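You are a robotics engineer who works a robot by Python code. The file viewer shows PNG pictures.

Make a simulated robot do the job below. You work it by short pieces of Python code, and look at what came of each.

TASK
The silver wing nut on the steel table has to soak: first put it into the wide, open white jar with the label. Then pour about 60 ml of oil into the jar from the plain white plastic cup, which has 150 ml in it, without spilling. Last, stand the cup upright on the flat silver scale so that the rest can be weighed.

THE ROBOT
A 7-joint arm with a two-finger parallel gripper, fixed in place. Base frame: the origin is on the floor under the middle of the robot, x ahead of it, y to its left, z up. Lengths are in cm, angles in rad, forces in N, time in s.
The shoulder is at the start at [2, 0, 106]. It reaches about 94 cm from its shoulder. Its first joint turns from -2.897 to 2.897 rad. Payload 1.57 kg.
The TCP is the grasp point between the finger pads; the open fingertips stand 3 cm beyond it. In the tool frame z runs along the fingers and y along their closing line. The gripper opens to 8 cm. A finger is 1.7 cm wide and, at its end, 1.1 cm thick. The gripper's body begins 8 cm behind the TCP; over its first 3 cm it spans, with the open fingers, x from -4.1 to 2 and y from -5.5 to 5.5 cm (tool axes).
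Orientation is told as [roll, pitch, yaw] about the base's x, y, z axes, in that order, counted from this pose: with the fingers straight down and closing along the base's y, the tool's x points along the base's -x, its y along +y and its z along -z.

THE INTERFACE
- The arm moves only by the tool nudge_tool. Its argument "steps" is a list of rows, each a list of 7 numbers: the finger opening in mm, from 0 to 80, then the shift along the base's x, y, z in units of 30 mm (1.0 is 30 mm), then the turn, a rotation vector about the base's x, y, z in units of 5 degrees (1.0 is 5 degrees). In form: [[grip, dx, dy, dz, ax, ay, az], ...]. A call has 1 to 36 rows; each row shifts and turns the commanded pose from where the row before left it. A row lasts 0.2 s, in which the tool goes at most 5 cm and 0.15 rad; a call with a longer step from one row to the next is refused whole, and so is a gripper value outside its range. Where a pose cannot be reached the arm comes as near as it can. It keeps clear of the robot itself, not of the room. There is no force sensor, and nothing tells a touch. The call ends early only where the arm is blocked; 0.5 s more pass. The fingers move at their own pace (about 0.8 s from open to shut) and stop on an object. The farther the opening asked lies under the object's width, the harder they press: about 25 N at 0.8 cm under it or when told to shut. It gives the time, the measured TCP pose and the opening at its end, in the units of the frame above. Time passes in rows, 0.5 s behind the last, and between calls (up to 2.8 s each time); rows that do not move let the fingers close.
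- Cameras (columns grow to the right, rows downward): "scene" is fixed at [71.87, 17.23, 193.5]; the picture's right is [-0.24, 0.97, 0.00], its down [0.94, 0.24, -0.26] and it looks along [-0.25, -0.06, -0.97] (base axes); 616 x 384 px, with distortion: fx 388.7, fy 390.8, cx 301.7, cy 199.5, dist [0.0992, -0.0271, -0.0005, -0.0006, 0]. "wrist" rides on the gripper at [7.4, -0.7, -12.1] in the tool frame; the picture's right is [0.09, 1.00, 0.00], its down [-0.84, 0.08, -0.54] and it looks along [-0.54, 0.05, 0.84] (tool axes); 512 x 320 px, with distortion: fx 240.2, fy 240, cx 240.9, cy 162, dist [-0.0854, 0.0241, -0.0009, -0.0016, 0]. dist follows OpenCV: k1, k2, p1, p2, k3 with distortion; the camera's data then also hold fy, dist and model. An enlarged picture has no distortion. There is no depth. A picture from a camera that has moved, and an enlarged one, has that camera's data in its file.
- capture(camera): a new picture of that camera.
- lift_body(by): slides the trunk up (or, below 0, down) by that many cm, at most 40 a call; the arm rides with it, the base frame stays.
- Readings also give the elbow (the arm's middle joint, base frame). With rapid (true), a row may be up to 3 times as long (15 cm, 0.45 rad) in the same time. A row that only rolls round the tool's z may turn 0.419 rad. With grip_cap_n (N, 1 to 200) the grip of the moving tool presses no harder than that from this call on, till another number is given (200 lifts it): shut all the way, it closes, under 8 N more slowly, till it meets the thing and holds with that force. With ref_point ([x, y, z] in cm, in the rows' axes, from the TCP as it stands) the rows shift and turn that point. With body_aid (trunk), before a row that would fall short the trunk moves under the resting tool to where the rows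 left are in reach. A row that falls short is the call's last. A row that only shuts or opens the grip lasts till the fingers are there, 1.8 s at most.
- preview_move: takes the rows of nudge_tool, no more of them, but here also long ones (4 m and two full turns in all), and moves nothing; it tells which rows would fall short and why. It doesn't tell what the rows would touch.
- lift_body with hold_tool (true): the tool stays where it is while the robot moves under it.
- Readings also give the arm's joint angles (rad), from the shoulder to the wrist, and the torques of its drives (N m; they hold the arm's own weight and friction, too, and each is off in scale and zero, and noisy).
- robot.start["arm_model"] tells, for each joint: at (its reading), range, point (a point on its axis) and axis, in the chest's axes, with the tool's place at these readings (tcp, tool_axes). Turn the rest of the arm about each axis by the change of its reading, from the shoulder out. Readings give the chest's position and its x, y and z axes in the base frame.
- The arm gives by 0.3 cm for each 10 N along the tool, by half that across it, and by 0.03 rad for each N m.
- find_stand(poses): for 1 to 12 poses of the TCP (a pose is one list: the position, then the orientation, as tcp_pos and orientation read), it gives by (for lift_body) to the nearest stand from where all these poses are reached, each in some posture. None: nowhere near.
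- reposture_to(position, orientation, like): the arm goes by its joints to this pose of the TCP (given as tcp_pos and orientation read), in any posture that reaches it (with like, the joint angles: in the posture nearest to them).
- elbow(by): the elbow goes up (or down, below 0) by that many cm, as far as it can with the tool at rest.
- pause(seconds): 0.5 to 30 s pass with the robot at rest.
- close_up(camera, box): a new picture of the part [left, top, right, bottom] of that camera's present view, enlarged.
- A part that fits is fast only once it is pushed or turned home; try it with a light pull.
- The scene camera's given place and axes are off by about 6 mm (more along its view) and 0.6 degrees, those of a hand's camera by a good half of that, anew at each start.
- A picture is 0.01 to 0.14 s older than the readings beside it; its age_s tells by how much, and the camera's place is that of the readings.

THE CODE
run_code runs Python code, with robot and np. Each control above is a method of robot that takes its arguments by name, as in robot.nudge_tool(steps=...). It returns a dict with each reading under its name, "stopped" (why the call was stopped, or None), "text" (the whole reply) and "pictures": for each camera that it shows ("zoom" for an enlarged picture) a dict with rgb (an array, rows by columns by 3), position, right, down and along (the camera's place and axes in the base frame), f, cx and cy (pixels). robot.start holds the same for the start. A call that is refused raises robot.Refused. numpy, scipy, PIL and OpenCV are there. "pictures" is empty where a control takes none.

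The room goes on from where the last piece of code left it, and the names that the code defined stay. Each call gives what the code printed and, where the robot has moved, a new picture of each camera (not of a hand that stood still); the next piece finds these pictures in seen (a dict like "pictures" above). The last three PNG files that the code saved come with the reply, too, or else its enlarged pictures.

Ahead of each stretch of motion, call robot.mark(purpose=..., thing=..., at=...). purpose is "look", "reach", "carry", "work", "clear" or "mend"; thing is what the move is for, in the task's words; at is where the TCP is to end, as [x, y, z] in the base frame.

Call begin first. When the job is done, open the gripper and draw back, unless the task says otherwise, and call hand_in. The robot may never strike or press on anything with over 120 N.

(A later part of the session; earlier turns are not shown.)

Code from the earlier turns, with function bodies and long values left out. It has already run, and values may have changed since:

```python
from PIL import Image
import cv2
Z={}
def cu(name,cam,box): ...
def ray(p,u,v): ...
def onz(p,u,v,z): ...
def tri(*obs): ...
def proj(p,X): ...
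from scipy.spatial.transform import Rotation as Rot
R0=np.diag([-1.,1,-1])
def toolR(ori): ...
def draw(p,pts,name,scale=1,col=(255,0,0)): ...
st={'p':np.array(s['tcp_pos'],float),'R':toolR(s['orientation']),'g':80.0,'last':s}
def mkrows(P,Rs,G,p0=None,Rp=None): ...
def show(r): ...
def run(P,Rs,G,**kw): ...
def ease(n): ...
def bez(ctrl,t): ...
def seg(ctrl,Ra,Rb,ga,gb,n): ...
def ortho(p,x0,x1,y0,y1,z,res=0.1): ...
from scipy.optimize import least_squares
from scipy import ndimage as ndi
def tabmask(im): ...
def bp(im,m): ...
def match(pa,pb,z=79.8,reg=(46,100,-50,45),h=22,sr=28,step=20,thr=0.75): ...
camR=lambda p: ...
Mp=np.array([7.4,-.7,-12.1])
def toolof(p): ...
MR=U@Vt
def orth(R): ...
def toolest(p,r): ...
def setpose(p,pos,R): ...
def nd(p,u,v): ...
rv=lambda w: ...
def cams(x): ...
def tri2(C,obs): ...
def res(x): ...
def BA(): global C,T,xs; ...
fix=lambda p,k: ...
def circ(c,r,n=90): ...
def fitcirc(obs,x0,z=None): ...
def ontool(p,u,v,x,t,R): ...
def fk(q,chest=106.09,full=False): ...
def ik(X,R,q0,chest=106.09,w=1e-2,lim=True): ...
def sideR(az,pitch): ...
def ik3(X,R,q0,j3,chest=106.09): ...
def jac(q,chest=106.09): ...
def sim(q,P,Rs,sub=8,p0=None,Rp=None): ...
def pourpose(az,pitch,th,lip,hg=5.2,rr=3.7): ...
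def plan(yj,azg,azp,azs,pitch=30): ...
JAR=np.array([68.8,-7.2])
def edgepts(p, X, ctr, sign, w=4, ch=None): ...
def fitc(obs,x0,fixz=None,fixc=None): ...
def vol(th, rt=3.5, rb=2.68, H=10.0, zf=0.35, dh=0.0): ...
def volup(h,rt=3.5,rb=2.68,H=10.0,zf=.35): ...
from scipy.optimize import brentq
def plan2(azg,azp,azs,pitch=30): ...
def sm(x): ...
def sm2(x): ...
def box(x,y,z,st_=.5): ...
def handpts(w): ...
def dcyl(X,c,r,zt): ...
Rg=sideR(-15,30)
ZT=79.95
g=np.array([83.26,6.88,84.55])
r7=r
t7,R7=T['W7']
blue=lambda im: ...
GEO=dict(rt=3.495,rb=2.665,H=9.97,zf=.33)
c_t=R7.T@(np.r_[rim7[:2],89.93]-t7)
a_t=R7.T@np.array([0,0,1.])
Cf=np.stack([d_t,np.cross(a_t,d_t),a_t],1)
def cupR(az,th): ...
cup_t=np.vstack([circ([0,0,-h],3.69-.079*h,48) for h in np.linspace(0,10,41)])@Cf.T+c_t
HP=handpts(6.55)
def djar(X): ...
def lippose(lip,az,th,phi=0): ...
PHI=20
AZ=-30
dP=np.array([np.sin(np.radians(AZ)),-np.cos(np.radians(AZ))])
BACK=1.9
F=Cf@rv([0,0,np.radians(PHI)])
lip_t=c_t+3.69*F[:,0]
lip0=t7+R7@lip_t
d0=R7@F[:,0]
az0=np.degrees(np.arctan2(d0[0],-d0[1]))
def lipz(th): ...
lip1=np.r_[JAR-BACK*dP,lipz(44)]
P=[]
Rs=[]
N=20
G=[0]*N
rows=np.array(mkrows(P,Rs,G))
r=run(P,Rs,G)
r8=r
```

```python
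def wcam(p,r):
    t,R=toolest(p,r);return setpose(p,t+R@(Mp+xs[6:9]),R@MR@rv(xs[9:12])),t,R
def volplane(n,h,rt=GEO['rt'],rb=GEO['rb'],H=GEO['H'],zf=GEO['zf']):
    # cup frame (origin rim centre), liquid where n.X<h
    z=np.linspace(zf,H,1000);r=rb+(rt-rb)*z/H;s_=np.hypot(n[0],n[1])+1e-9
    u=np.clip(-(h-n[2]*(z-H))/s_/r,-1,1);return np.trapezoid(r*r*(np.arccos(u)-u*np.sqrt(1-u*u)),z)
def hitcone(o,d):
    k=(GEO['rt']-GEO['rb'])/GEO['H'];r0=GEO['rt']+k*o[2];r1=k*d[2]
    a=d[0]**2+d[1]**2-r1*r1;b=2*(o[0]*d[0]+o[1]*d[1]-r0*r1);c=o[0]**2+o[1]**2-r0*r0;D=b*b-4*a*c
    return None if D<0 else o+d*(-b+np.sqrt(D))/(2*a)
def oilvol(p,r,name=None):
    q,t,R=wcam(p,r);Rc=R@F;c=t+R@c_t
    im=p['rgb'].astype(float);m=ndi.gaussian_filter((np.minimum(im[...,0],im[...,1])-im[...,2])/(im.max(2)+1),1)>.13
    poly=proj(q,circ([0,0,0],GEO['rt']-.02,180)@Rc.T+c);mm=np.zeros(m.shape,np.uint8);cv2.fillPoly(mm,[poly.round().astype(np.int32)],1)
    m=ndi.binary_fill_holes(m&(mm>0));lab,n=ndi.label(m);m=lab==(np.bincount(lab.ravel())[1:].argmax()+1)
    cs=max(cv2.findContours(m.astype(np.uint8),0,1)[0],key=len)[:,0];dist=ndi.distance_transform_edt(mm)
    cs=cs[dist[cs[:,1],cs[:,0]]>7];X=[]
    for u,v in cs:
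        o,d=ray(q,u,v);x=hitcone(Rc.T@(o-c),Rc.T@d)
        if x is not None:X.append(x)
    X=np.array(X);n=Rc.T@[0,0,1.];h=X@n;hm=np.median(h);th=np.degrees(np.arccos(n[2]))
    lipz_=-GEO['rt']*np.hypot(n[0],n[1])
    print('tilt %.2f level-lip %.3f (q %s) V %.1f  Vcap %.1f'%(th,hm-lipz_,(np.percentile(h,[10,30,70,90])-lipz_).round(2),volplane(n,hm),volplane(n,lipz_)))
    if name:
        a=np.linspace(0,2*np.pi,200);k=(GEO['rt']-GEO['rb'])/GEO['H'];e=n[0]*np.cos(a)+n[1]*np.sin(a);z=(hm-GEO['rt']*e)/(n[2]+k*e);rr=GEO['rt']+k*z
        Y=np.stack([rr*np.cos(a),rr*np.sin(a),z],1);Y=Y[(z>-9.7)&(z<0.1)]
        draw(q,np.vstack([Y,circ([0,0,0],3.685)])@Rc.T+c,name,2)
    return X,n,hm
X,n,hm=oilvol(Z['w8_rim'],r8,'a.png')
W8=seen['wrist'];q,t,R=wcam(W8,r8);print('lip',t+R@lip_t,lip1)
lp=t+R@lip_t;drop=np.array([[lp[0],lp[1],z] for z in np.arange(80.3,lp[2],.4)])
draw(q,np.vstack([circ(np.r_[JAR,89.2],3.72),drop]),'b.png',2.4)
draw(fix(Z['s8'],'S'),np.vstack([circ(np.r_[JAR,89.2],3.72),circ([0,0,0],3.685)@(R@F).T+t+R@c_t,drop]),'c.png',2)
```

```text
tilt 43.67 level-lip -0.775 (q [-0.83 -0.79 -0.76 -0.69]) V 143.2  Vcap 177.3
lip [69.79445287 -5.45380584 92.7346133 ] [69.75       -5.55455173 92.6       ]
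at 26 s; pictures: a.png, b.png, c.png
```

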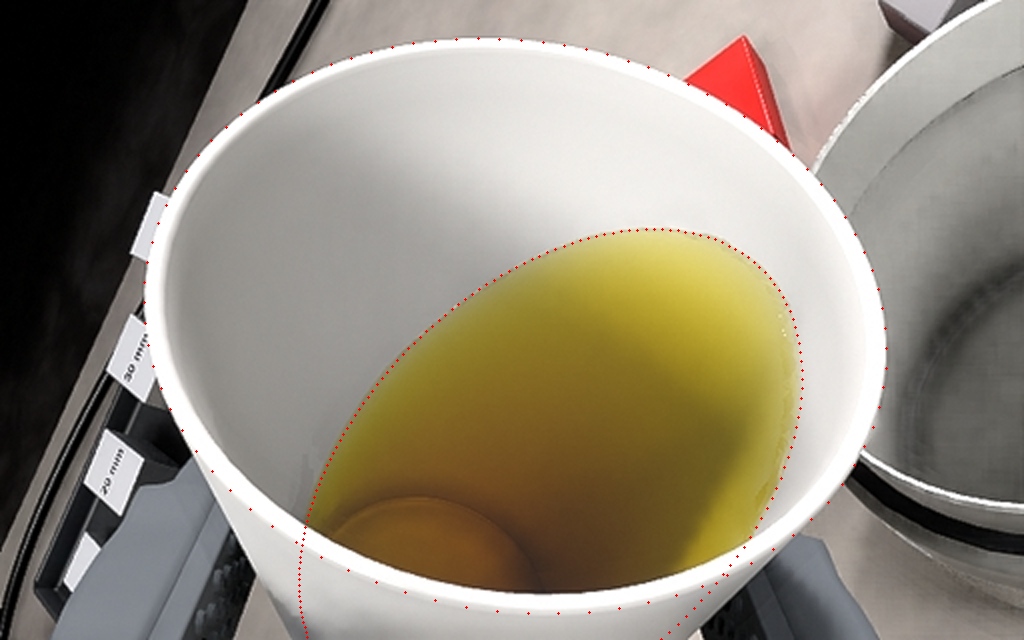

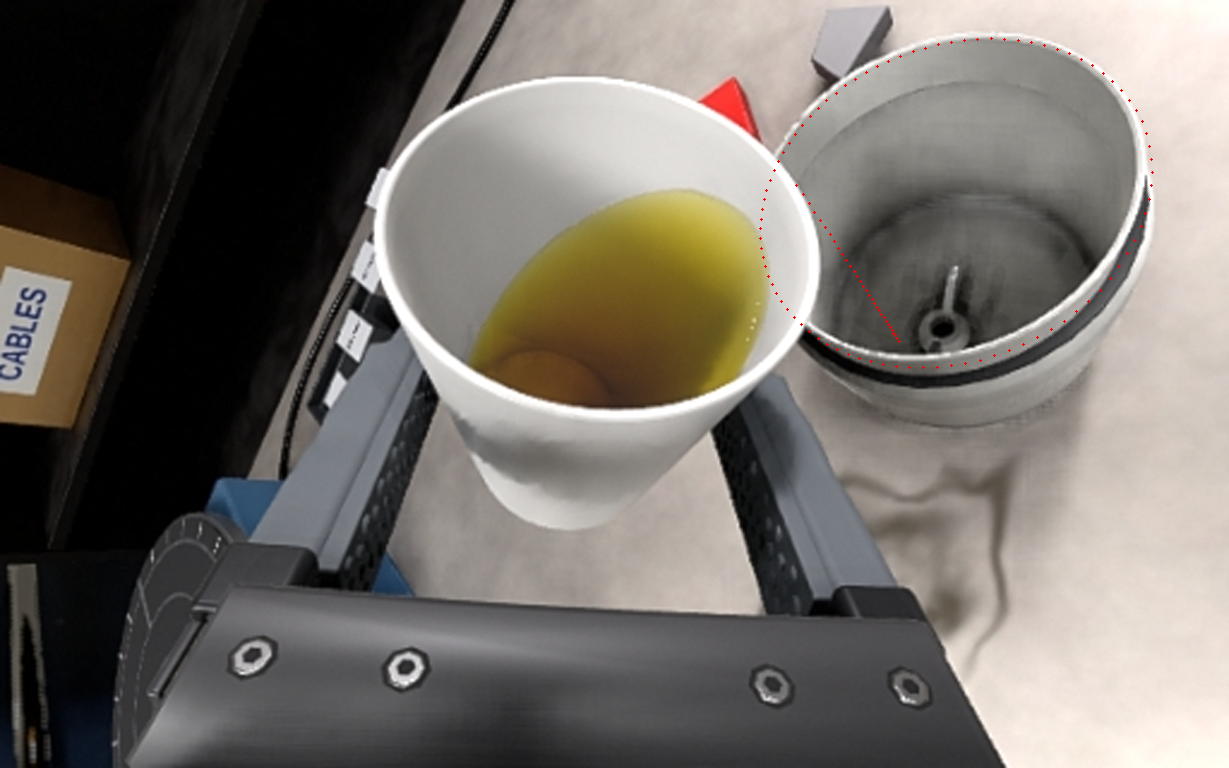

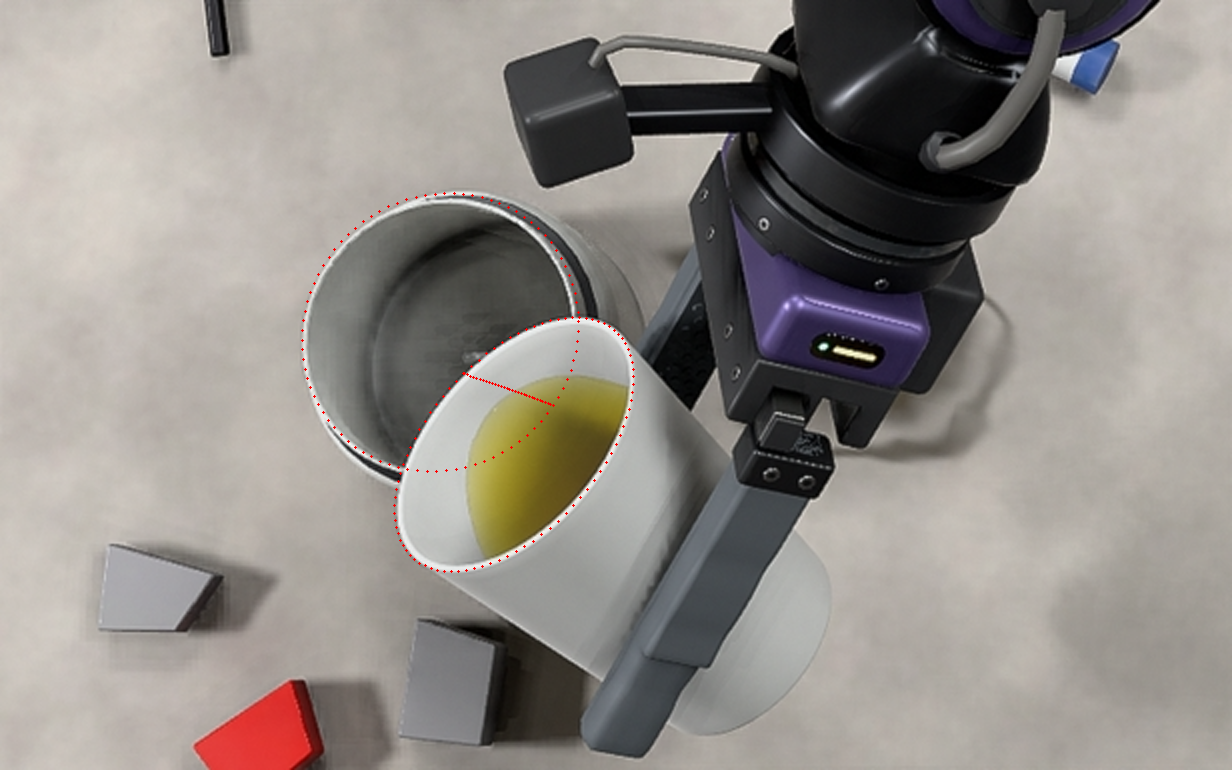

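```python
X7,n7,h7=oilvol(Z['w7_rim'],r7)
def freeplane(X):
    c=X.mean(0);u,s_,vt=np.linalg.svd(X-c,full_matrices=False);n=vt[2]*np.sign(vt[2][2]);return n,n@c,np.abs((X-c)@n).mean()
nn,hh,e=freeplane(X);print(nn,n,np.degrees(np.arccos(nn[2])),e,volplane(nn,hh))
nn,hh,e=freeplane(X7);print(nn,n7,e,volplane(nn,hh))
cu('w8_oil','wrist',[190,65,335,180]);X2,n2,h2=oilvol(Z['w8_oil'],r8,'a.png')
a=np.degrees(np.arctan2(X2[:,1],X2[:,0]));
for lo in range(-80,130,15):
    k=(a>=lo)&(a<lo+15)
    if k.any(): print(lo,(X2[k]@n2-h2).mean().round(3),X2[k][:,2].mean().round(2))
cu('w8_lip','wrist',[270,55,345,130])
```

```text
tilt 0.04 level-lip -4.340 (q [-4.48 -4.38 -4.32 -4.31]) V 141.4  Vcap 291.3
[-0.67774102 -0.00641467  0.73527271] [-0.69052974 -0.00526529  0.72328483] 42.66973500107502 0.021249612686569767 144.87207938270242
[-0.02181029 -0.05289116  0.99836208] [0.00068035 0.00021113 0.99999975] 0.017798485227778278 137.26849505133393
w8_oil (320, 512, 3) 651.6 194.7 270.2
tilt 43.66 level-lip -0.789 (q [-0.82 -0.81 -0.74 -0.68]) V 142.6  Vcap 177.4
-50 -0.013 -2.01
-35 -0.039 -1.66
-20 -0.019 -1.32
-5 -0.016 -1.22
10 -0.022 -1.38
25 -0.008 -1.74
40 0.007 -2.28
55 0.013 -2.96
70 0.051 -3.67
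85 0.067 -4.42
100 0.085 -5.16
115 0.11 -5.8
w8_lip (320, 512, 3) 980.2 -23.3 450.9
at 26 s; pictures: a.png
```

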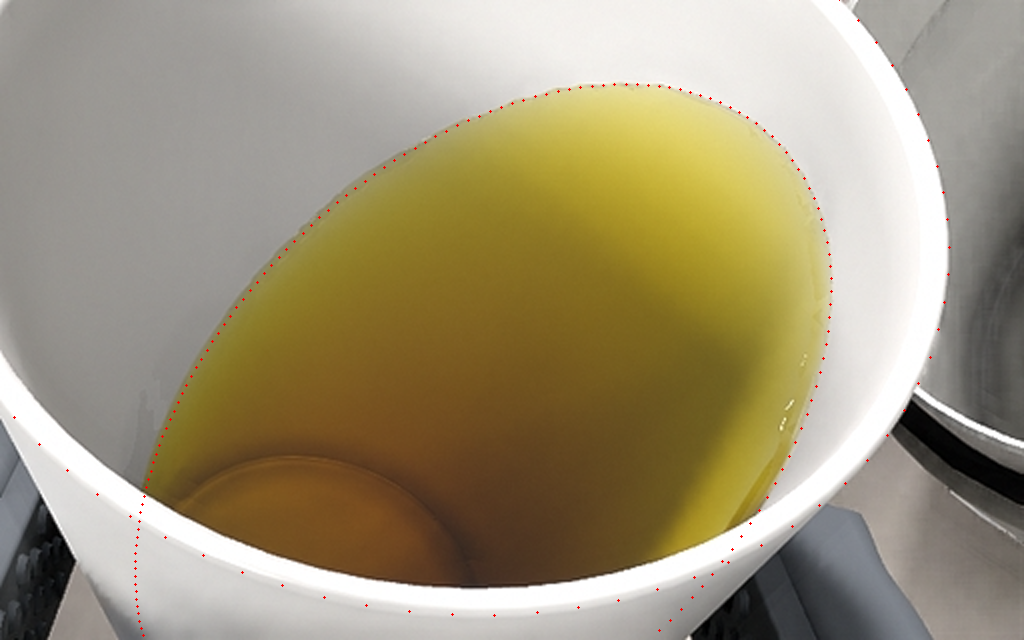

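```python
def oilrays(p,r,thr=.13):
    q,t,R=wcam(p,r);Rc=R@F;c=t+R@c_t
    im=p['rgb'].astype(float);m=ndi.gaussian_filter((im[...,1]-im[...,2])/(im.max(2)+1),1)>thr
    m|=ndi.gaussian_filter((im[...,0]-im[...,2])/(im.max(2)+1),1)>.3
    poly=proj(q,circ([0,0,0],GEO['rt']-.02,180)@Rc.T+c);mm=np.zeros(m.shape,np.uint8);cv2.fillPoly(mm,[poly.round().astype(np.int32)],1)
    m=ndi.binary_fill_holes(m&(mm>0));lab,n=ndi.label(m);m=lab==(np.bincount(lab.ravel())[1:].argmax()+1)
    cs=max(cv2.findContours(m.astype(np.uint8),0,1)[0],key=len)[:,0];dist=ndi.distance_transform_edt(mm)
    cs=cs[dist[cs[:,1],cs[:,0]]>9]
    return [(Rc.T@(o-c),Rc.T@d) for o,d in(ray(q,u,v) for u,v in cs)],Rc.T@[0,0,1.]
def fitlevel(rays,n,delta=None):
    k=(GEO['rt']-GEO['rb'])/GEO['H'];O=np.array([a for a,b in rays]);D=np.array([b for a,b in rays])
    def f(x):
        X=O+D*((x[0]-O@n)/(D@n))[:,None];return np.r_[np.hypot(X[:,0],X[:,1])-(GEO['rt']+k*X[:,2]-(x[1] if delta is None else delta)),1e-4*x[1]]
    so=least_squares(f,[-3.,0.],loss='soft_l1',f_scale=.02);h=so.x[0]
    lipz_=-GEO['rt']*np.hypot(n[0],n[1])
    print('tilt %.2f level-lip %.3f inset %.3f res %.3f V %.1f Vcap %.1f'%(np.degrees(np.arccos(n[2])),h-lipz_,so.x[1] if delta is None else delta,np.abs(so.fun).mean(),volplane(n,h),volplane(n,lipz_)))
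    return h
for nm,r_ in(('w8_oil',r8),('w8_rim',r8),('w7_oil',r7),('w7_rim',r7)):
  for thr in(.06,.1):
    ry,n=oilrays(Z[nm],r_,thr);print(nm,thr);fitlevel(ry,n);fitlevel(ry,n,0.)
```

```text
w8_oil 0.06
tilt 43.66 level-lip -0.727 inset 0.014 res 0.036 V 145.2 Vcap 177.4
tilt 43.66 level-lip -0.744 inset 0.000 res 0.037 V 144.5 Vcap 177.4
w8_oil 0.1
tilt 43.66 level-lip -0.737 inset 0.020 res 0.032 V 144.8 Vcap 177.4
tilt 43.66 level-lip -0.761 inset 0.000 res 0.033 V 143.8 Vcap 177.4
w8_rim 0.06
tilt 43.67 level-lip -0.724 inset 0.010 res 0.030 V 145.3 Vcap 177.3
tilt 43.67 level-lip -0.735 inset 0.000 res 0.030 V 144.9 Vcap 177.3
w8_rim 0.1
tilt 43.67 level-lip -0.741 inset 0.014 res 0.025 V 144.6 Vcap 177.3
tilt 43.67 level-lip -0.757 inset 0.000 res 0.025 V 143.9 Vcap 177.3
w7_oil 0.06
tilt 0.04 level-lip -3.989 inset 0.000 res 0.005 V 152.5 Vcap 291.3
tilt 0.04 level-lip -3.990 inset 0.000 res 0.005 V 152.5 Vcap 291.3
w7_oil 0.1
tilt 0.04 level-lip -4.063 inset 0.004 res 0.012 V 150.0 Vcap 291.3
tilt 0.04 level-lip -4.069 inset 0.000 res 0.012 V 149.9 Vcap 291.3
w7_rim 0.06
tilt 0.04 level-lip -3.991 inset 0.005 res 0.009 V 152.4 Vcap 291.3
tilt 0.04 level-lip -3.997 inset 0.000 res 0.009 V 152.2 Vcap 291.3
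w7_rim 0.1
tilt 0.04 level-lip -4.055 inset 0.026 res 0.009 V 150.3 Vcap 291.3
tilt 0.04 level-lip -4.088 inset 0.000 res 0.011 V 149.4 Vcap 291.3
at 26 s; pictures: none, as the robot has not moved
```

```python
import time,io,contextlib
def pourrows(ths):
    L=[lippose(np.r_[JAR-BACK*dP,lipz(t)],AZ,t,PHI) for t in ths];return [l[0] for l in L],[l[1] for l in L],[0]*len(L)
def quiet(f,*a,**k):
    with contextlib.redirect_stdout(io.StringIO()): return f(*a,**k)
def measure(r):
    p=robot.close_up(camera='wrist',box=[145,10,450,200])['pictures']['zoom']
    ry,n=oilrays(p,r,.08);h=quiet(fitlevel,ry[::3],n)
    return volplane(n,h),volplane(n,-GEO['rt']*np.hypot(n[0],n[1])),np.degrees(np.arccos(n[2])),p
t0=time.time();V0=measure(r8);print(V0[:3],time.time()-t0)
ths=[45,47,49.5,52,54,55.5,57,58.2,59.3,60.3,61.1,61.6]
print(robot.preview_move(steps=mkrows(*pourrows(ths+[63,65,67,60,52,44])))['text'])
assert 141<V0[0]<149
TARGET=87.0;log=[];th=ths[-1]
robot.mark(purpose='work',thing='oil from the plain white plastic cup into the jar',at=pourrows([64])[0][0].round(1).tolist())
try:
    r=quiet(run,*pourrows(ths))
    for i in range(10):
        if r['stopped']: break
        V,Vc,ta,p=measure(r);log.append((r['clock'],th,ta,V,Vc,p))
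        Q=max(0,(log[-2][3]-V)/(log[-1][0]-log[-2][0])) if len(log)>1 else None
        if Q is None: Qe=min(15,max(0,V-Vc)*0.6)
        else: Qe=Q*0.8
        if V-Qe*0.55<=TARGET+1 or not(60<V<150): break
        if (V-TARGET)>Qe*1.4 and th<67:
            dth=min(1.6,(V-TARGET-Qe*0.6)/5.5,67-th);r=quiet(run,*pourrows([th+dth*.6,th+dth]));th+=dth
        else: r=robot.pause(seconds=0.5)
finally:
    r=run(*pourrows([th-3,th-8,th-13,47,45,44]));r9=r
for l in log: print(np.round(l[:5],2))
print(measure(r9)[:3])
ims=[l[5]['rgb'] for l in log][:8]
if len(ims)%2: ims.append(ims[-1]*0)
Image.fromarray(np.vstack([np.hstack(ims[i:i+2]) for i in range(0,len(ims),2)])).save('a.png')
```

```text
(np.float64(146.34447552562992), np.float64(177.38545244866435), np.float64(43.66320563417347)) 0.6290032863616943
every row is in reach
{'stopped': None, 'clock': 30.6, 'tcp_pos': [73.0, -0.05, 91.3], 'orientation': [-0.859, 0.522, 1.62], 'width': 6.55, 'joint angles': [0.049, 0.819, 0.237, 1.627, -2.037, 0.55, 0.009], 'joint torques': [0.24, -20.01, 2.24, -7.28, -0.42, 0.84, -0.04], 'elbow': [30.62, -0.56, 127.68], 'trunk travel left (down, up)': [-7.5, 4.0]}
err [ 0.12 -0.08  0.01] [ 0.24 -0.05 -0.12]
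[28.6  61.6  61.3  51.89 95.05]
(np.float64(113.781417800865), np.float64(175.74844774993466), np.float64(44.12228895549458))
at 31 s; pictures: scene, wrist, a.png
```

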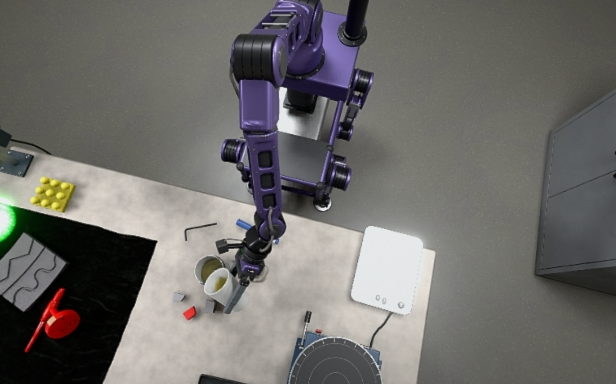

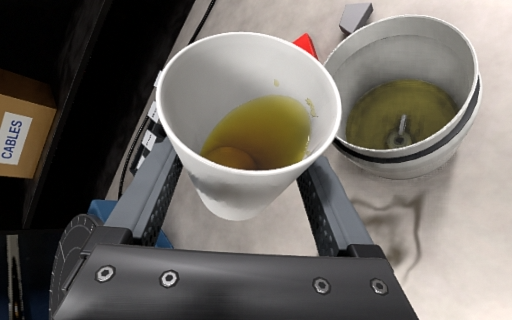

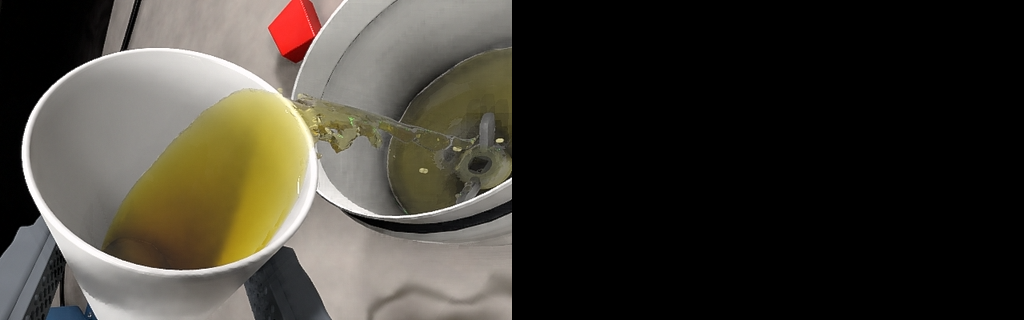

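```python
pf=log[0][5]
Image.fromarray(pf['rgb']).resize((1280,800),Image.BICUBIC).save('a.png')
cu('w9_rim','wrist',[145,25,350,182]);cu('w9_jar','wrist',[280,0,512,260]);cu('s9','scene',[172,235,282,315])
for thr in(.06,.1,.14):
    ry,n=oilrays(Z['w9_rim'],r9,thr);fitlevel(ry,n);fitlevel(ry,n,0.)
oilvol(Z['w9_rim'],r9,'b.png')
Image.fromarray(np.vstack([np.pad(Z['w9_jar']['rgb'],((0,0),(0,104),(0,0))),Z['s9']['rgb']])).resize((924,1057),Image.BICUBIC).save('c.png')
rf=dict(r9);t_,R_=toolof(pf);rf['tcp_pos']=t_;rf['orientation']=Rot.from_matrix(orth(R_)@R0.T).as_euler('xyz')
for thr in(.06,.08,.1,.14):
    ry,n=oilrays(pf,rf,thr);print(thr,len(ry));fitlevel(ry,n);fitlevel(ry,n,0.)
oilvol(pf,rf)
```

```text
w9_rim (320, 512, 3) 470.2 241.3 279.8
w9_jar (320, 512, 3) 272.4 174.3 198.5
s9 (385, 616, 3) 1895.7 668.2 -170.6
tilt 44.13 level-lip -1.409 inset 0.023 res 0.040 V 114.6 Vcap 175.7
tilt 44.13 level-lip -1.439 inset 0.000 res 0.041 V 113.4 Vcap 175.7
tilt 44.13 level-lip -1.423 inset 0.033 res 0.036 V 114.1 Vcap 175.7
tilt 44.13 level-lip -1.466 inset 0.000 res 0.038 V 112.3 Vcap 175.7
tilt 44.13 level-lip -1.437 inset 0.039 res 0.032 V 113.5 Vcap 175.7
tilt 44.13 level-lip -1.488 inset 0.000 res 0.035 V 111.4 Vcap 175.7
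tilt 44.13 level-lip -1.504 (q [-1.53 -1.52 -1.44 -1.4 ]) V 110.7  Vcap 175.7
0.06 180
tilt 61.22 level-lip -0.999 inset -1.719 res 0.062 V 48.5 Vcap 95.5
tilt 61.22 level-lip 0.385 inset 0.000 res 0.098 V 117.4 Vcap 95.5
0.08 180
tilt 61.22 level-lip -0.918 inset -1.592 res 0.057 V 51.7 Vcap 95.5
tilt 61.22 level-lip 0.372 inset 0.000 res 0.092 V 116.6 Vcap 95.5
0.1 182
tilt 61.22 level-lip -0.694 inset -1.305 res 0.062 V 61.1 Vcap 95.5
tilt 61.22 level-lip 0.363 inset 0.000 res 0.086 V 116.1 Vcap 95.5
0.14 189
tilt 61.22 level-lip 0.150 inset -0.237 res 0.079 V 103.9 Vcap 95.5
tilt 61.22 level-lip 0.345 inset 0.000 res 0.079 V 115.1 Vcap 95.5
tilt 61.22 level-lip 0.334 (q [0.26 0.32 0.38 0.55]) V 114.5  Vcap 95.5
at 31 s; pictures: a.png, b.png, c.png
```

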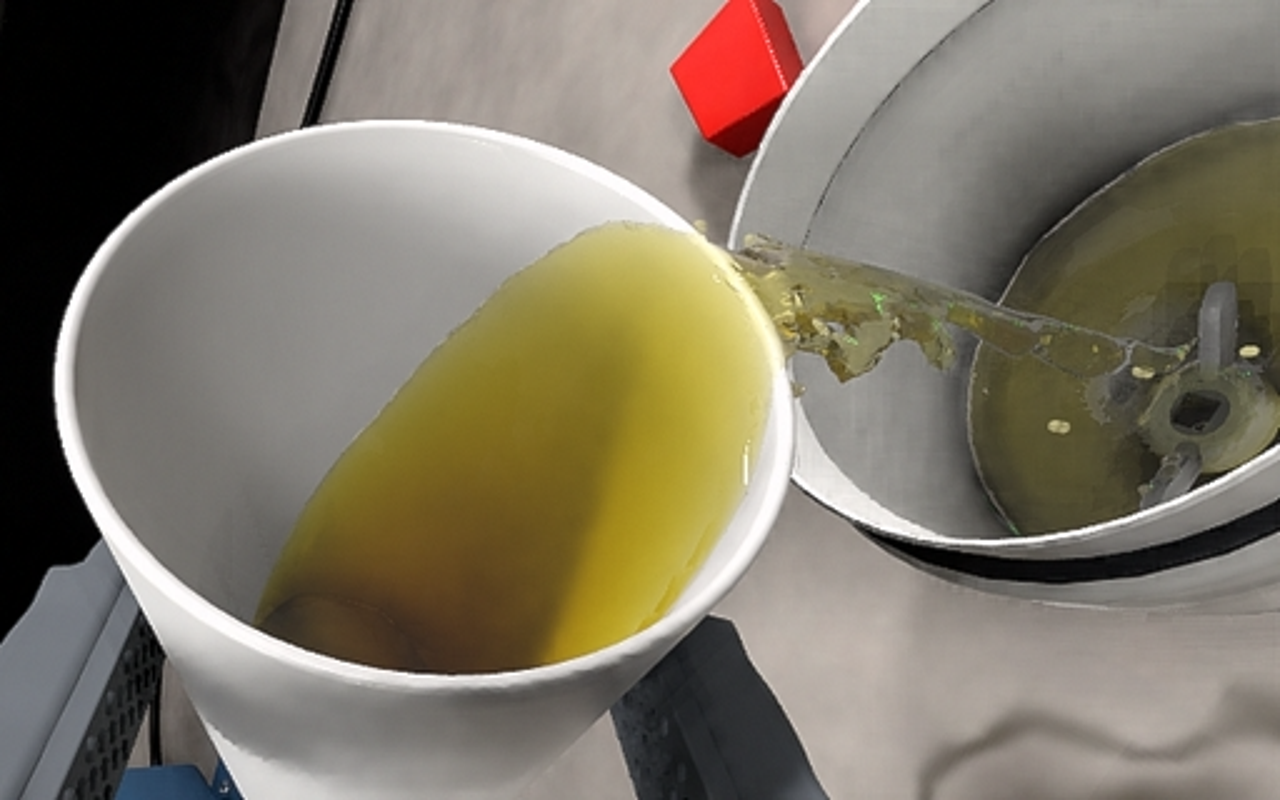

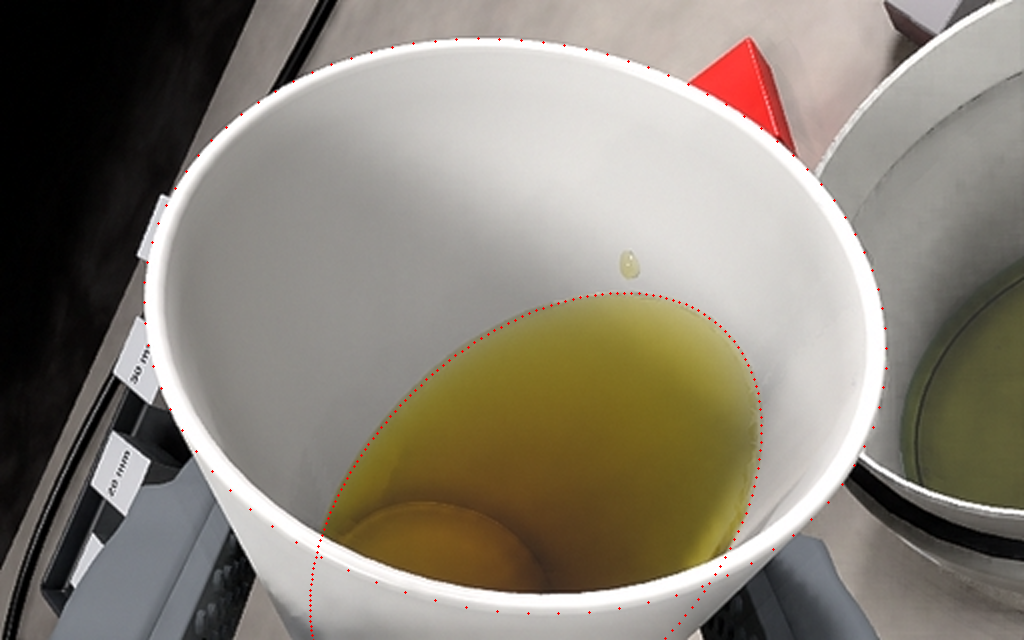

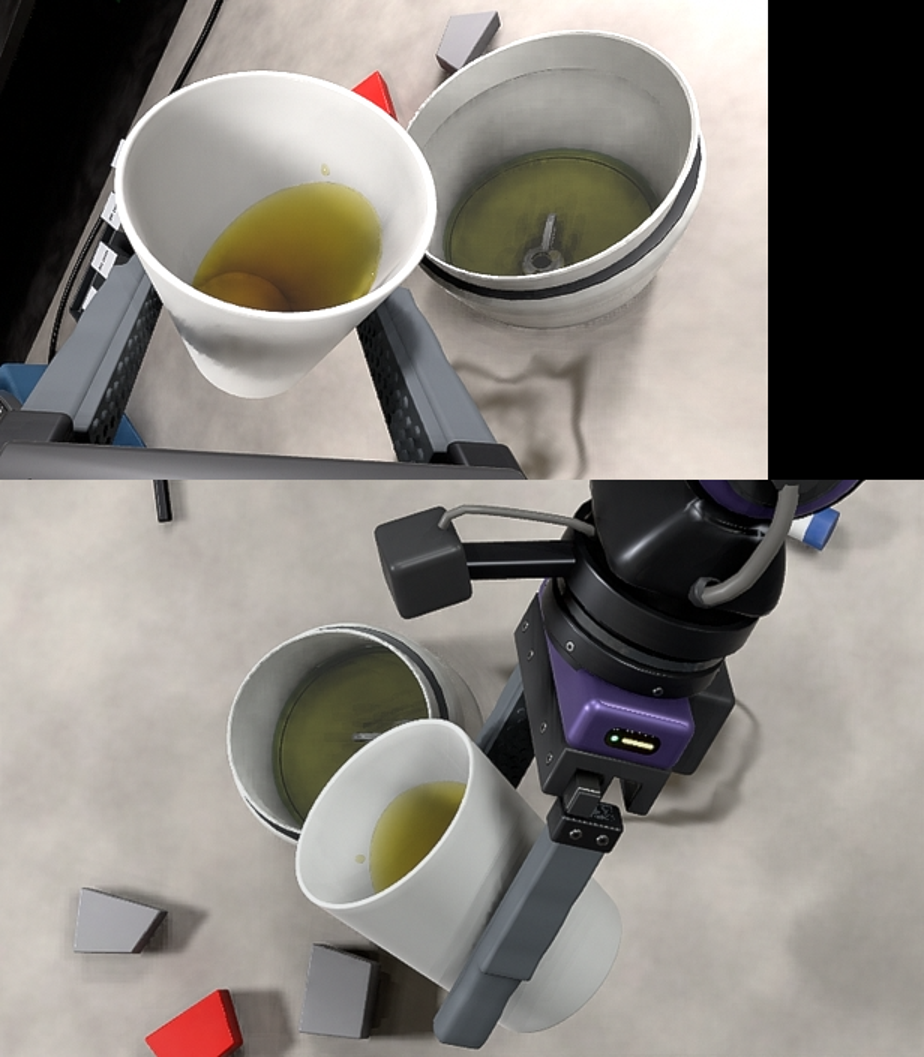

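```python
tg=np.arange(30,80,.5);vg=np.array([vol(t,**GEO) for t in tg]);Vcap=lambda t:np.interp(t,tg,vg)
def flow(tt,aa,V,k,n,V0,dt=.01):
    ts=np.arange(0,tt[-1]+.6,dt);A=np.interp(ts-.25,tt,aa)-.25;out=[]
    for a in A: V-=dt*k*max(0,(V-Vcap(a)-V0)/20)**n;out.append(V)
    return ts,np.array(out)
def sched(a0,*parts):
    tt=[0];aa=[a0]
    for p in parts:
        if np.isscalar(p): tt.append(tt[-1]+p);aa.append(aa[-1])
        else:
            for a in p: tt.append(tt[-1]+.2);aa.append(a)
    return np.array(tt),np.array(aa)
s1=sched(44,ths,.8,[58.6,53.6,48.6,47]);models=[]
for n in(1.5,2,3):
  for V0 in(0,6,12):
    k=brentq(lambda k:flow(*s1,144.7,k,n,V0)[1][-1]-113.4,.5,500);ts,Vv=flow(*s1,144.7,k,n,V0);models.append((k,n,V0))
    print(n,V0,round(k,1),'V at picture',np.interp(2.8,ts,Vv).round(1))
for top_ in(65,66,66.5,67):
    up=[46,49.5,53.5,57,59.7,61.7,63.2,top_-1.2,top_-.5,top_]
    for hold in(.8,1.7):
        s2=sched(44,up,hold,[top_-3,top_-8,top_-13,50])
        print(top_,hold,[round(float(flow(*s2,113.4,*m)[1][-1]),1) for m in models])
for t in(44,51,57,62,67):
    b=np.interp(t,[51,62],[1.9,1.5]);p,R=lippose(np.r_[JAR-b*dP,lipz(t)],AZ,t,PHI);print(t,round(djar(p+cup_t@R.T),2),round(djar(p+HP@R.T),2))
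```

```text
1.5 0 10.0 V at picture 122.3
1.5 6 15.4 V at picture 121.4
1.5 12 29.1 V at picture 119.8
2 0 9.0 V at picture 121.5
2 6 16.1 V at picture 120.4
2 12 38.7 V at picture 118.5
3 0 7.4 V at picture 119.9
3 6 18.3 V at picture 118.7
3 12 77.4 V at picture 116.9
65 0.8 [92.4, 93.1, 93.9, 93.1, 93.7, 94.3, 93.9, 94.3, 94.5]
65 1.7 [87.4, 89.1, 91.2, 88.8, 90.2, 92.1, 90.5, 91.7, 93.0]
66 0.8 [88.7, 88.9, 89.2, 88.9, 89.1, 89.3, 89.2, 89.2, 89.3]
66 1.7 [83.0, 84.3, 86.1, 84.1, 85.3, 86.9, 85.5, 86.5, 87.7]
66.5 0.8 [86.8, 86.8, 86.8, 86.8, 86.8, 86.7, 86.7, 86.7, 86.7]
66.5 1.7 [80.9, 82.0, 83.6, 81.7, 82.8, 84.3, 82.9, 83.9, 85.0]
67 0.8 [84.9, 84.7, 84.4, 84.7, 84.5, 84.2, 84.3, 84.2, 84.1]
67 1.7 [78.7, 79.6, 81.1, 79.4, 80.3, 81.7, 80.4, 81.3, 82.4]
44 1.33 0.95
51 1.31 1.39
57 1.26 1.5
62 1.22 1.56
67 1.36 1.76
at 31 s; pictures: none, as the robot has not moved
```

```python
def pourrows(ths):
    L=[lippose(np.r_[JAR-np.interp(t,[48,62],[1.9,1.55])*dP,lipz(t)],AZ,t,PHI) for t in ths];return [l[0] for l in L],[l[1] for l in L],[0]*len(L)
top_=66.7
seq=[46,49.5,53.5,57,59.7,61.7,63.6,top_-1.4,top_-.5,top_]+[top_]*4+[top_-3,top_-8,top_-13,49,45.5,44]
print([round(float(flow(*sched(44,seq),113.4,*m)[1][-1]),1) for m in models])
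P,Rs,G=pourrows(seq);print(robot.preview_move(steps=mkrows(P,Rs,G))['text'])
robot.mark(purpose='work',thing='oil from the plain white plastic cup into the jar',at=P[-1].round(1).tolist())
r=run(P,Rs,G);r10=r
```

```text
[86.0, 85.9, 85.8, 85.9, 85.8, 85.7, 85.8, 85.7, 85.6]
every row is in reach
{'stopped': None, 'clock': 35.4, 'tcp_pos': [72.97, -0.06, 91.33], 'orientation': [-0.854, 0.524, 1.623], 'width': 6.54, 'joint angles': [0.035, 0.815, 0.216, 1.627, -2.028, 0.538, 0.01], 'joint torques': [0.75, -19.26, 1.26, -7.35, -0.47, 0.75, 0.02], 'elbow': [30.31, -0.09, 128.16], 'trunk travel left (down, up)': [-7.5, 4.0]}
err [ 0.09 -0.09  0.04] [ 0.12  0.19 -0.09]
at 35 s; pictures: scene, wrist
```

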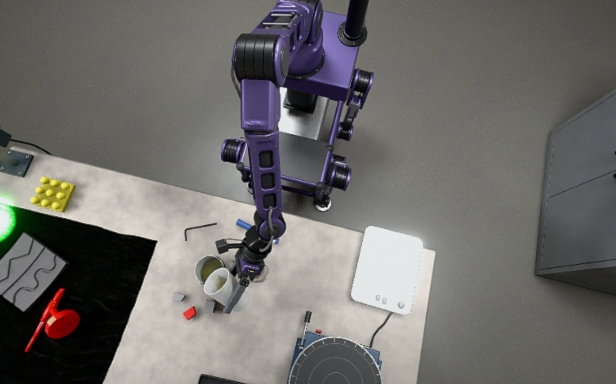

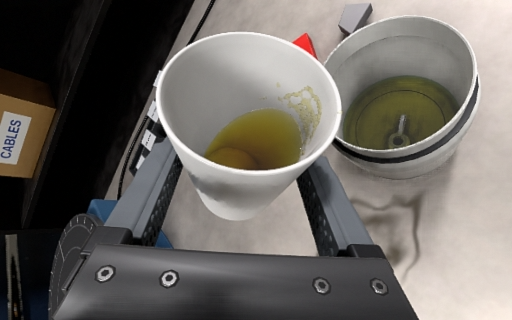

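```python
cu('w10_rim','wrist',[145,25,350,182]);cu('w10_jar','wrist',[300,0,500,190]);cu('s10','scene',[172,235,282,315])
for thr in(.06,.1):
    ry,n=oilrays(Z['w10_rim'],r10,thr);fitlevel(ry,n,0.);fitlevel(ry,n,.02)
_=oilvol(Z['w10_rim'],r10,'a.png')
Image.fromarray(Z['w10_jar']['rgb']).resize((1024,640),Image.BICUBIC).save('b.png');Image.fromarray(Z['s10']['rgb']).resize((1232,770),Image.BICUBIC).save('c.png')
```

```text
w10_rim (320, 512, 3) 470.2 241.3 279.8
w10_jar (320, 512, 3) 373.2 49.4 272.4
s10 (385, 616, 3) 1895.7 668.2 -170.6
tilt 43.99 level-lip -2.008 inset 0.000 res 0.017 V 91.2 Vcap 176.2
tilt 43.99 level-lip -1.982 inset 0.020 res 0.013 V 92.2 Vcap 176.2
tilt 43.99 level-lip -2.106 inset 0.000 res 0.024 V 87.4 Vcap 176.2
tilt 43.99 level-lip -2.080 inset 0.020 res 0.024 V 88.4 Vcap 176.2
tilt 43.99 level-lip -2.319 (q [-2.35 -2.34 -2.21 -2.12]) V 79.2  Vcap 176.2
at 36 s; pictures: a.png, b.png, c.png
```

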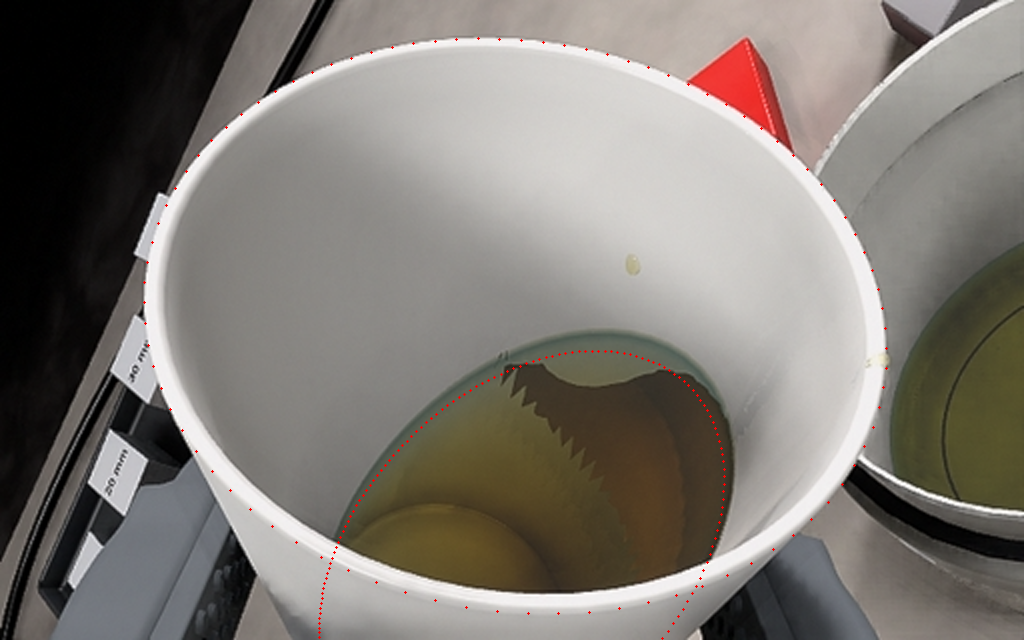

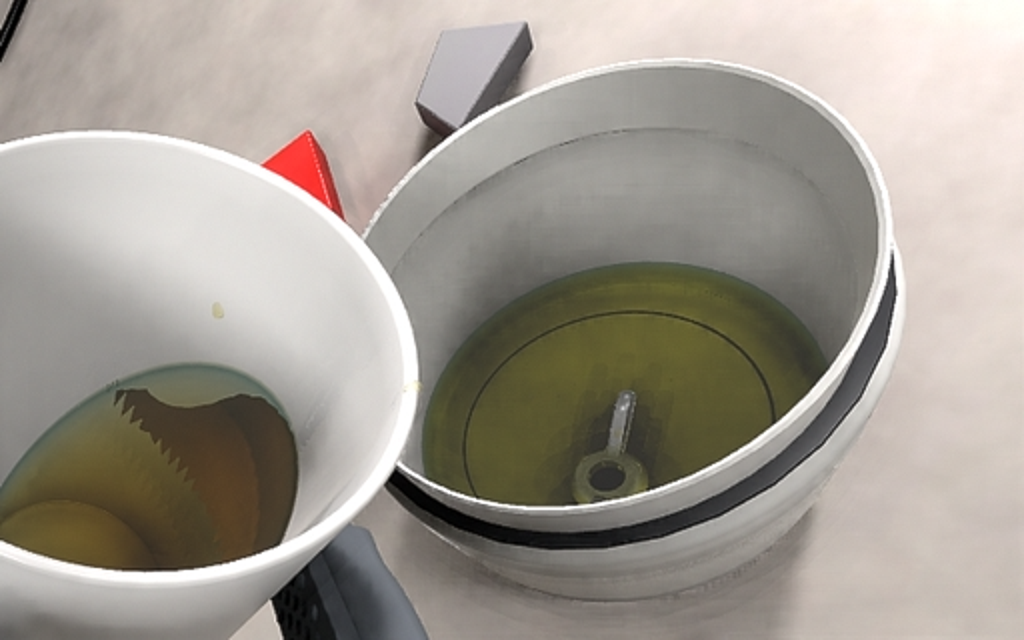

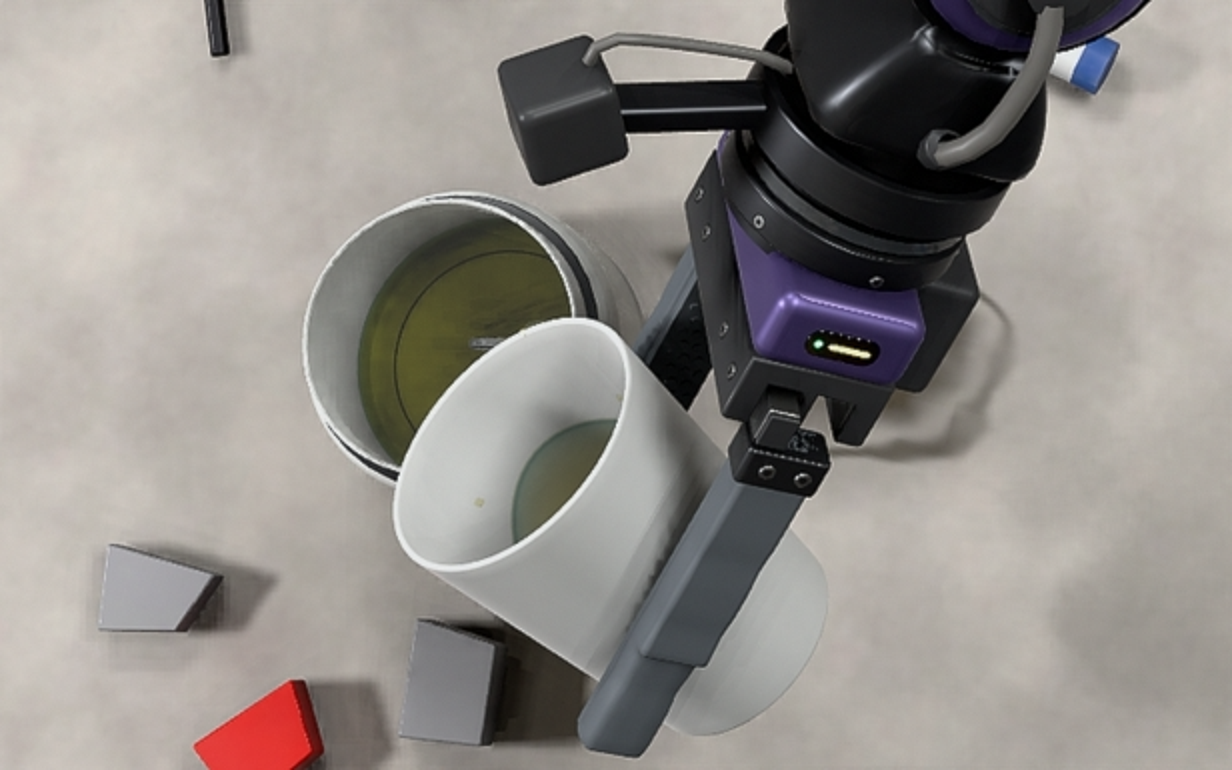

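```python
ss=fix(Z['s_scale'],'S')
cs=[onz(ss,u,v,82.05) for u,v in[(235,48),(419,91),(373,341),(178,290)]];print(np.round(cs,1),np.mean(cs,0))
# jar level as a cross-check
wj_,_,_=wcam(Z['w10_jar'],r10)
print('jar oil',fitc([(wj_,[(325,131),(260,148),(225,178),(211,220),(380,146),(412,181)]),(fix(Z['s10'],'S'),[(179,183),(192,140),(230,115),(190,220)])],[68.8,-7.2,3.9,81.5]))
SC=np.array([56.0,39.9]);AZS=8
def uppose(cxy,zbase,az):
    R=cupR(az,0)@Cf.T;return np.r_[cxy,zbase+9.97]-R@c_t,R
pe,Re=uppose(SC,83.9,AZS)
ps=st['p'].copy();P=[];Rs=[];N=24
for k in range(1,N+1):
    b=sm(k/N)*.9+.1*k/N
    p=bez([ps,ps+[0.5,7,1.2],[57,22,93.5],[pe[0],pe[1]-3,91],pe],b)
    R=cupR(AZ+(AZS+PHI-AZ)*sm((k-2)/19),44*(1-sm(k/13)))@F.T;P.append(p);Rs.append(R)
G=[0]*N;print(np.abs(Rs[-1]-Re).max())
for p,R in zip(P,Rs):
    X=p+cup_t@R.T;Y=p+HP@R.T;A=np.vstack([X,Y]);print(p.round(1),round(djar(X),1),round(djar(Y),1),round(X[:,2].min(),1),round(dcyl(A,[73.5,21],1,90),1))
rows=np.array(mkrows(P,Rs,G));print(np.linalg.norm(rows[:,4:],axis=1).max()*5,np.linalg.norm(rows[:,1:4],axis=1).max()*3)
print(robot.preview_move(steps=rows.tolist())['text']);print(sim(r10['joint angles'],P,Rs,sub=2)[::4].round(2))
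```

```text
[[45.4 31.5 82. ]
 [45.1 48.2 82. ]
 [67.2 48.  82. ]
 [67.1 31.1 82. ]] [56.1877922  39.70427787 82.05      ]
jar oil (array([68.90000579, -7.2236191 ,  3.93224723, 81.78799359]), np.float64(0.008))
1.1102230246251565e-16
[72.9  0.3 91.3] 1.5 1.1 86.0 13.3
[72.9  0.8 91.4] 2.0 1.5 86.0 12.7
[72.7  1.6 91.5] 2.6 1.9 86.1 11.9
[72.4  2.7 91.7] 3.6 2.6 86.2 11.0
[71.8  4.1 91.8] 4.8 3.5 86.4 10.2
[71.   5.8 92. ] 6.4 4.8 86.6 9.2
[69.8  7.9 92.1] 8.3 6.6 86.8 8.4
[68.4 10.3 92.3] 10.7 8.8 87.1 6.8
[66.8 12.9 92.3] 13.4 11.4 87.3 4.8
[65.1 15.7 92.4] 16.4 14.4 87.5 3.9
[63.4 18.7 92.3] 19.5 17.5 87.6 4.9
[61.8 21.7 92.2] 22.6 20.7 87.5 7.5
[60.3 24.7 92. ] 25.8 23.9 87.3 9.5
[59.  27.5 91.7] 28.9 26.9 87.1 11.4
[58.  30.1 91.3] 31.6 29.7 86.7 12.7
[57.2 32.5 90.9] 34.1 32.2 86.3 14.1
[56.7 34.5 90.5] 36.1 34.3 85.9 15.5
[56.3 36.1 90.1] 37.8 36.1 85.5 16.7
[56.1 37.4 89.7] 39.0 37.5 85.1 17.6
[56.  38.4 89.3] 40.0 38.5 84.7 18.4
[55.9 39.1 89. ] 40.6 39.2 84.4 18.9
[55.9 39.5 88.7] 41.0 39.6 84.1 19.2
[55.9 39.8 88.6] 41.2 39.8 84.0 19.4
[55.9 39.9 88.5] 41.3 39.9 83.9 19.5
6.214596185786327 3.431062282484381
every row is in reach
[[ 0.02  0.82  0.21  1.62 -2.02  0.55 -0.  ]
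 [-0.1   0.82  0.18  1.59 -1.77  0.65 -0.39]
 [-0.27  0.78  0.19  1.69 -1.76  0.81 -0.67]
 [-0.46  0.75  0.24  1.82 -1.89  0.89 -0.72]
 [-0.54  0.79  0.29  1.83 -2.06  0.85 -0.68]
 [-0.58  0.84  0.3   1.77 -2.14  0.82 -0.69]]
at 36 s; pictures: scene, wrist
```

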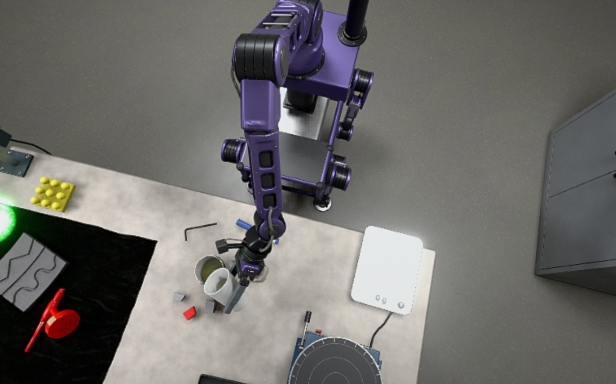

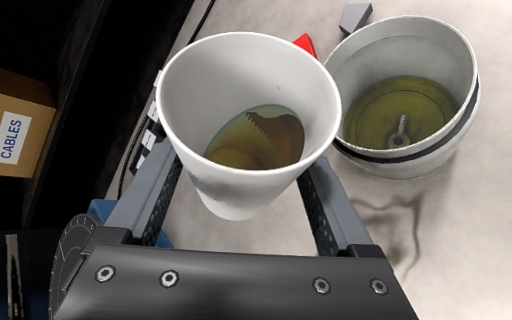

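```python
robot.mark(purpose='carry',thing='plain white plastic cup',at=[round(float(pe[0]),1),round(float(pe[1]),1),86.6])
r=run(P,Rs,G);r11=r
cu('w11_rim','wrist',[145,25,350,182]);cu('w11_all','wrist',[100,0,420,240]);cu('s11','scene',[335,215,445,325])
```

```text
{'stopped': None, 'clock': 41.2, 'tcp_pos': [55.99, 39.77, 88.62], 'orientation': [-0.004, 1.047, -3.006], 'width': 6.54, 'joint angles': [-0.6, 0.855, 0.286, 1.751, -2.128, 0.819, -0.688], 'joint torques': [0.83, -19.0, 2.17, -6.27, -0.61, 1.12, -0.02], 'elbow': [25.75, 17.53, 126.71], 'trunk travel left (down, up)': [-7.5, 4.0]}
err [ 0.07 -0.1   0.14] [ 0.02 -0.08 -0.03]
w11_rim (320, 512, 3) 470.2 241.3 279.8
w11_all (320, 512, 3) 299.9 228.4 216.8
s11 (385, 616, 3) 1380.6 -2.2 -54.2
at 41 s; pictures: scene, wrist, 086_zoom.png, 087_zoom.png, 088_zoom.png
```

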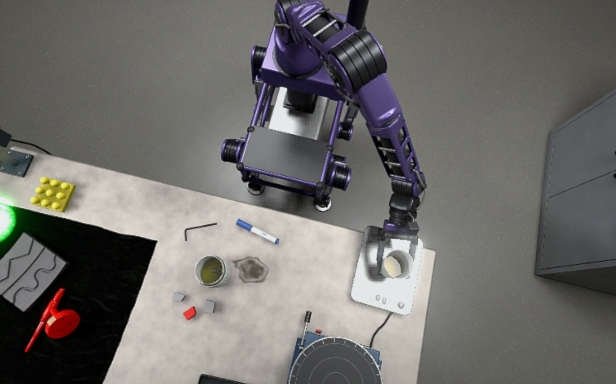

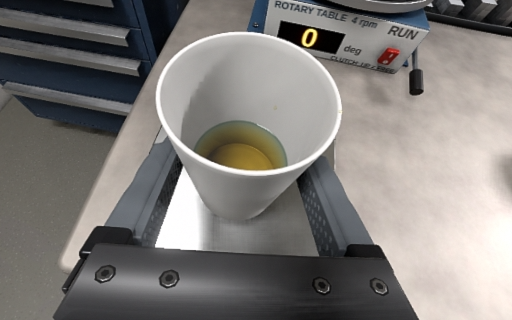

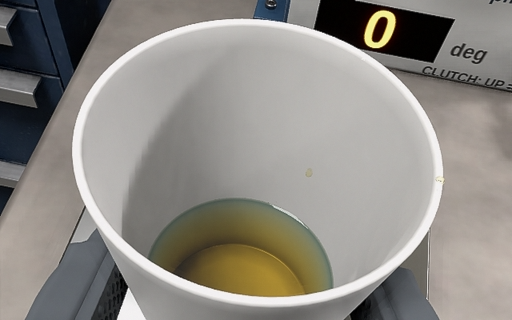

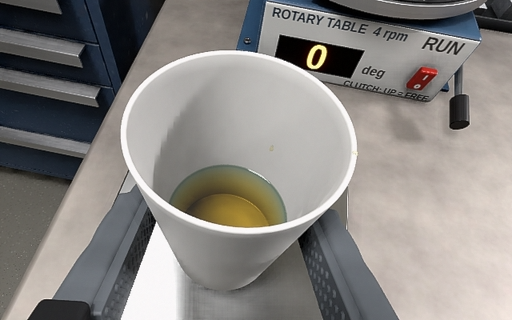

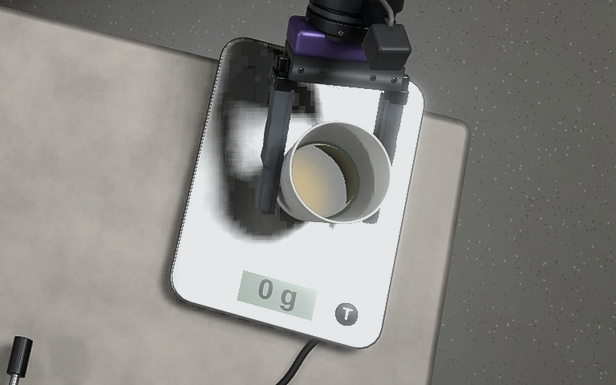

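```python
for thr in(.05,.06):
    ry,n=oilrays(Z['w11_rim'],r11,thr);fitlevel(ry,n,0.)
q,t,R=wcam(Z['w11_rim'],r11);print('tcp',t,'base',t+R@(c_t-9.97*a_t),'axis',R@a_t)
cu('w11_e1','wrist',[315,115,355,175]);cu('w11_e2','wrist',[135,110,185,165])
print('T',tri((fix(Z['s_scale'],'S'),343,304),(fix(Z['w_scale'],'W0'),392,230)))
s11=fix(Z['s11'],'S');print([onz(s11,u,v,82.05).round(2) for u,v in[(174,270),(182,222),(172,290),(384,320),(393,268)]])
Image.fromarray(Z['w_scale']['rgb']).resize((1280,800),Image.BICUBIC).save('a.png')
Image.fromarray(np.hstack([Z['w11_e1']['rgb'],Z['w11_e2']['rgb']])).save('b.png')
```

```text
tilt 0.06 level-lip -6.018 inset 0.000 res 0.022 V 92.0 Vcap 291.3
tilt 0.06 level-lip -6.043 inset 0.000 res 0.021 V 91.3 Vcap 291.3
tcp [55.97214366 39.71251869 88.61626884] base [56.05238103 39.74269066 84.04004868] axis [-0.0009279   0.00040331  0.99999949]
w11_e1 (320, 512, 3) 1251.9 -243.7 250.5
w11_e2 (320, 512, 3) 1372.5 723.9 302.4
T (array([64.79, 44.95, 82.22]), [0.03, 0.03])
[array([64.84, 31.22, 82.05]), array([61.06, 31.05, 82.05]), array([66.37, 31.39, 82.05]), array([64.54, 47.95, 82.05]), array([60.46, 47.95, 82.05])]
at 41 s; pictures: a.png, b.png
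```

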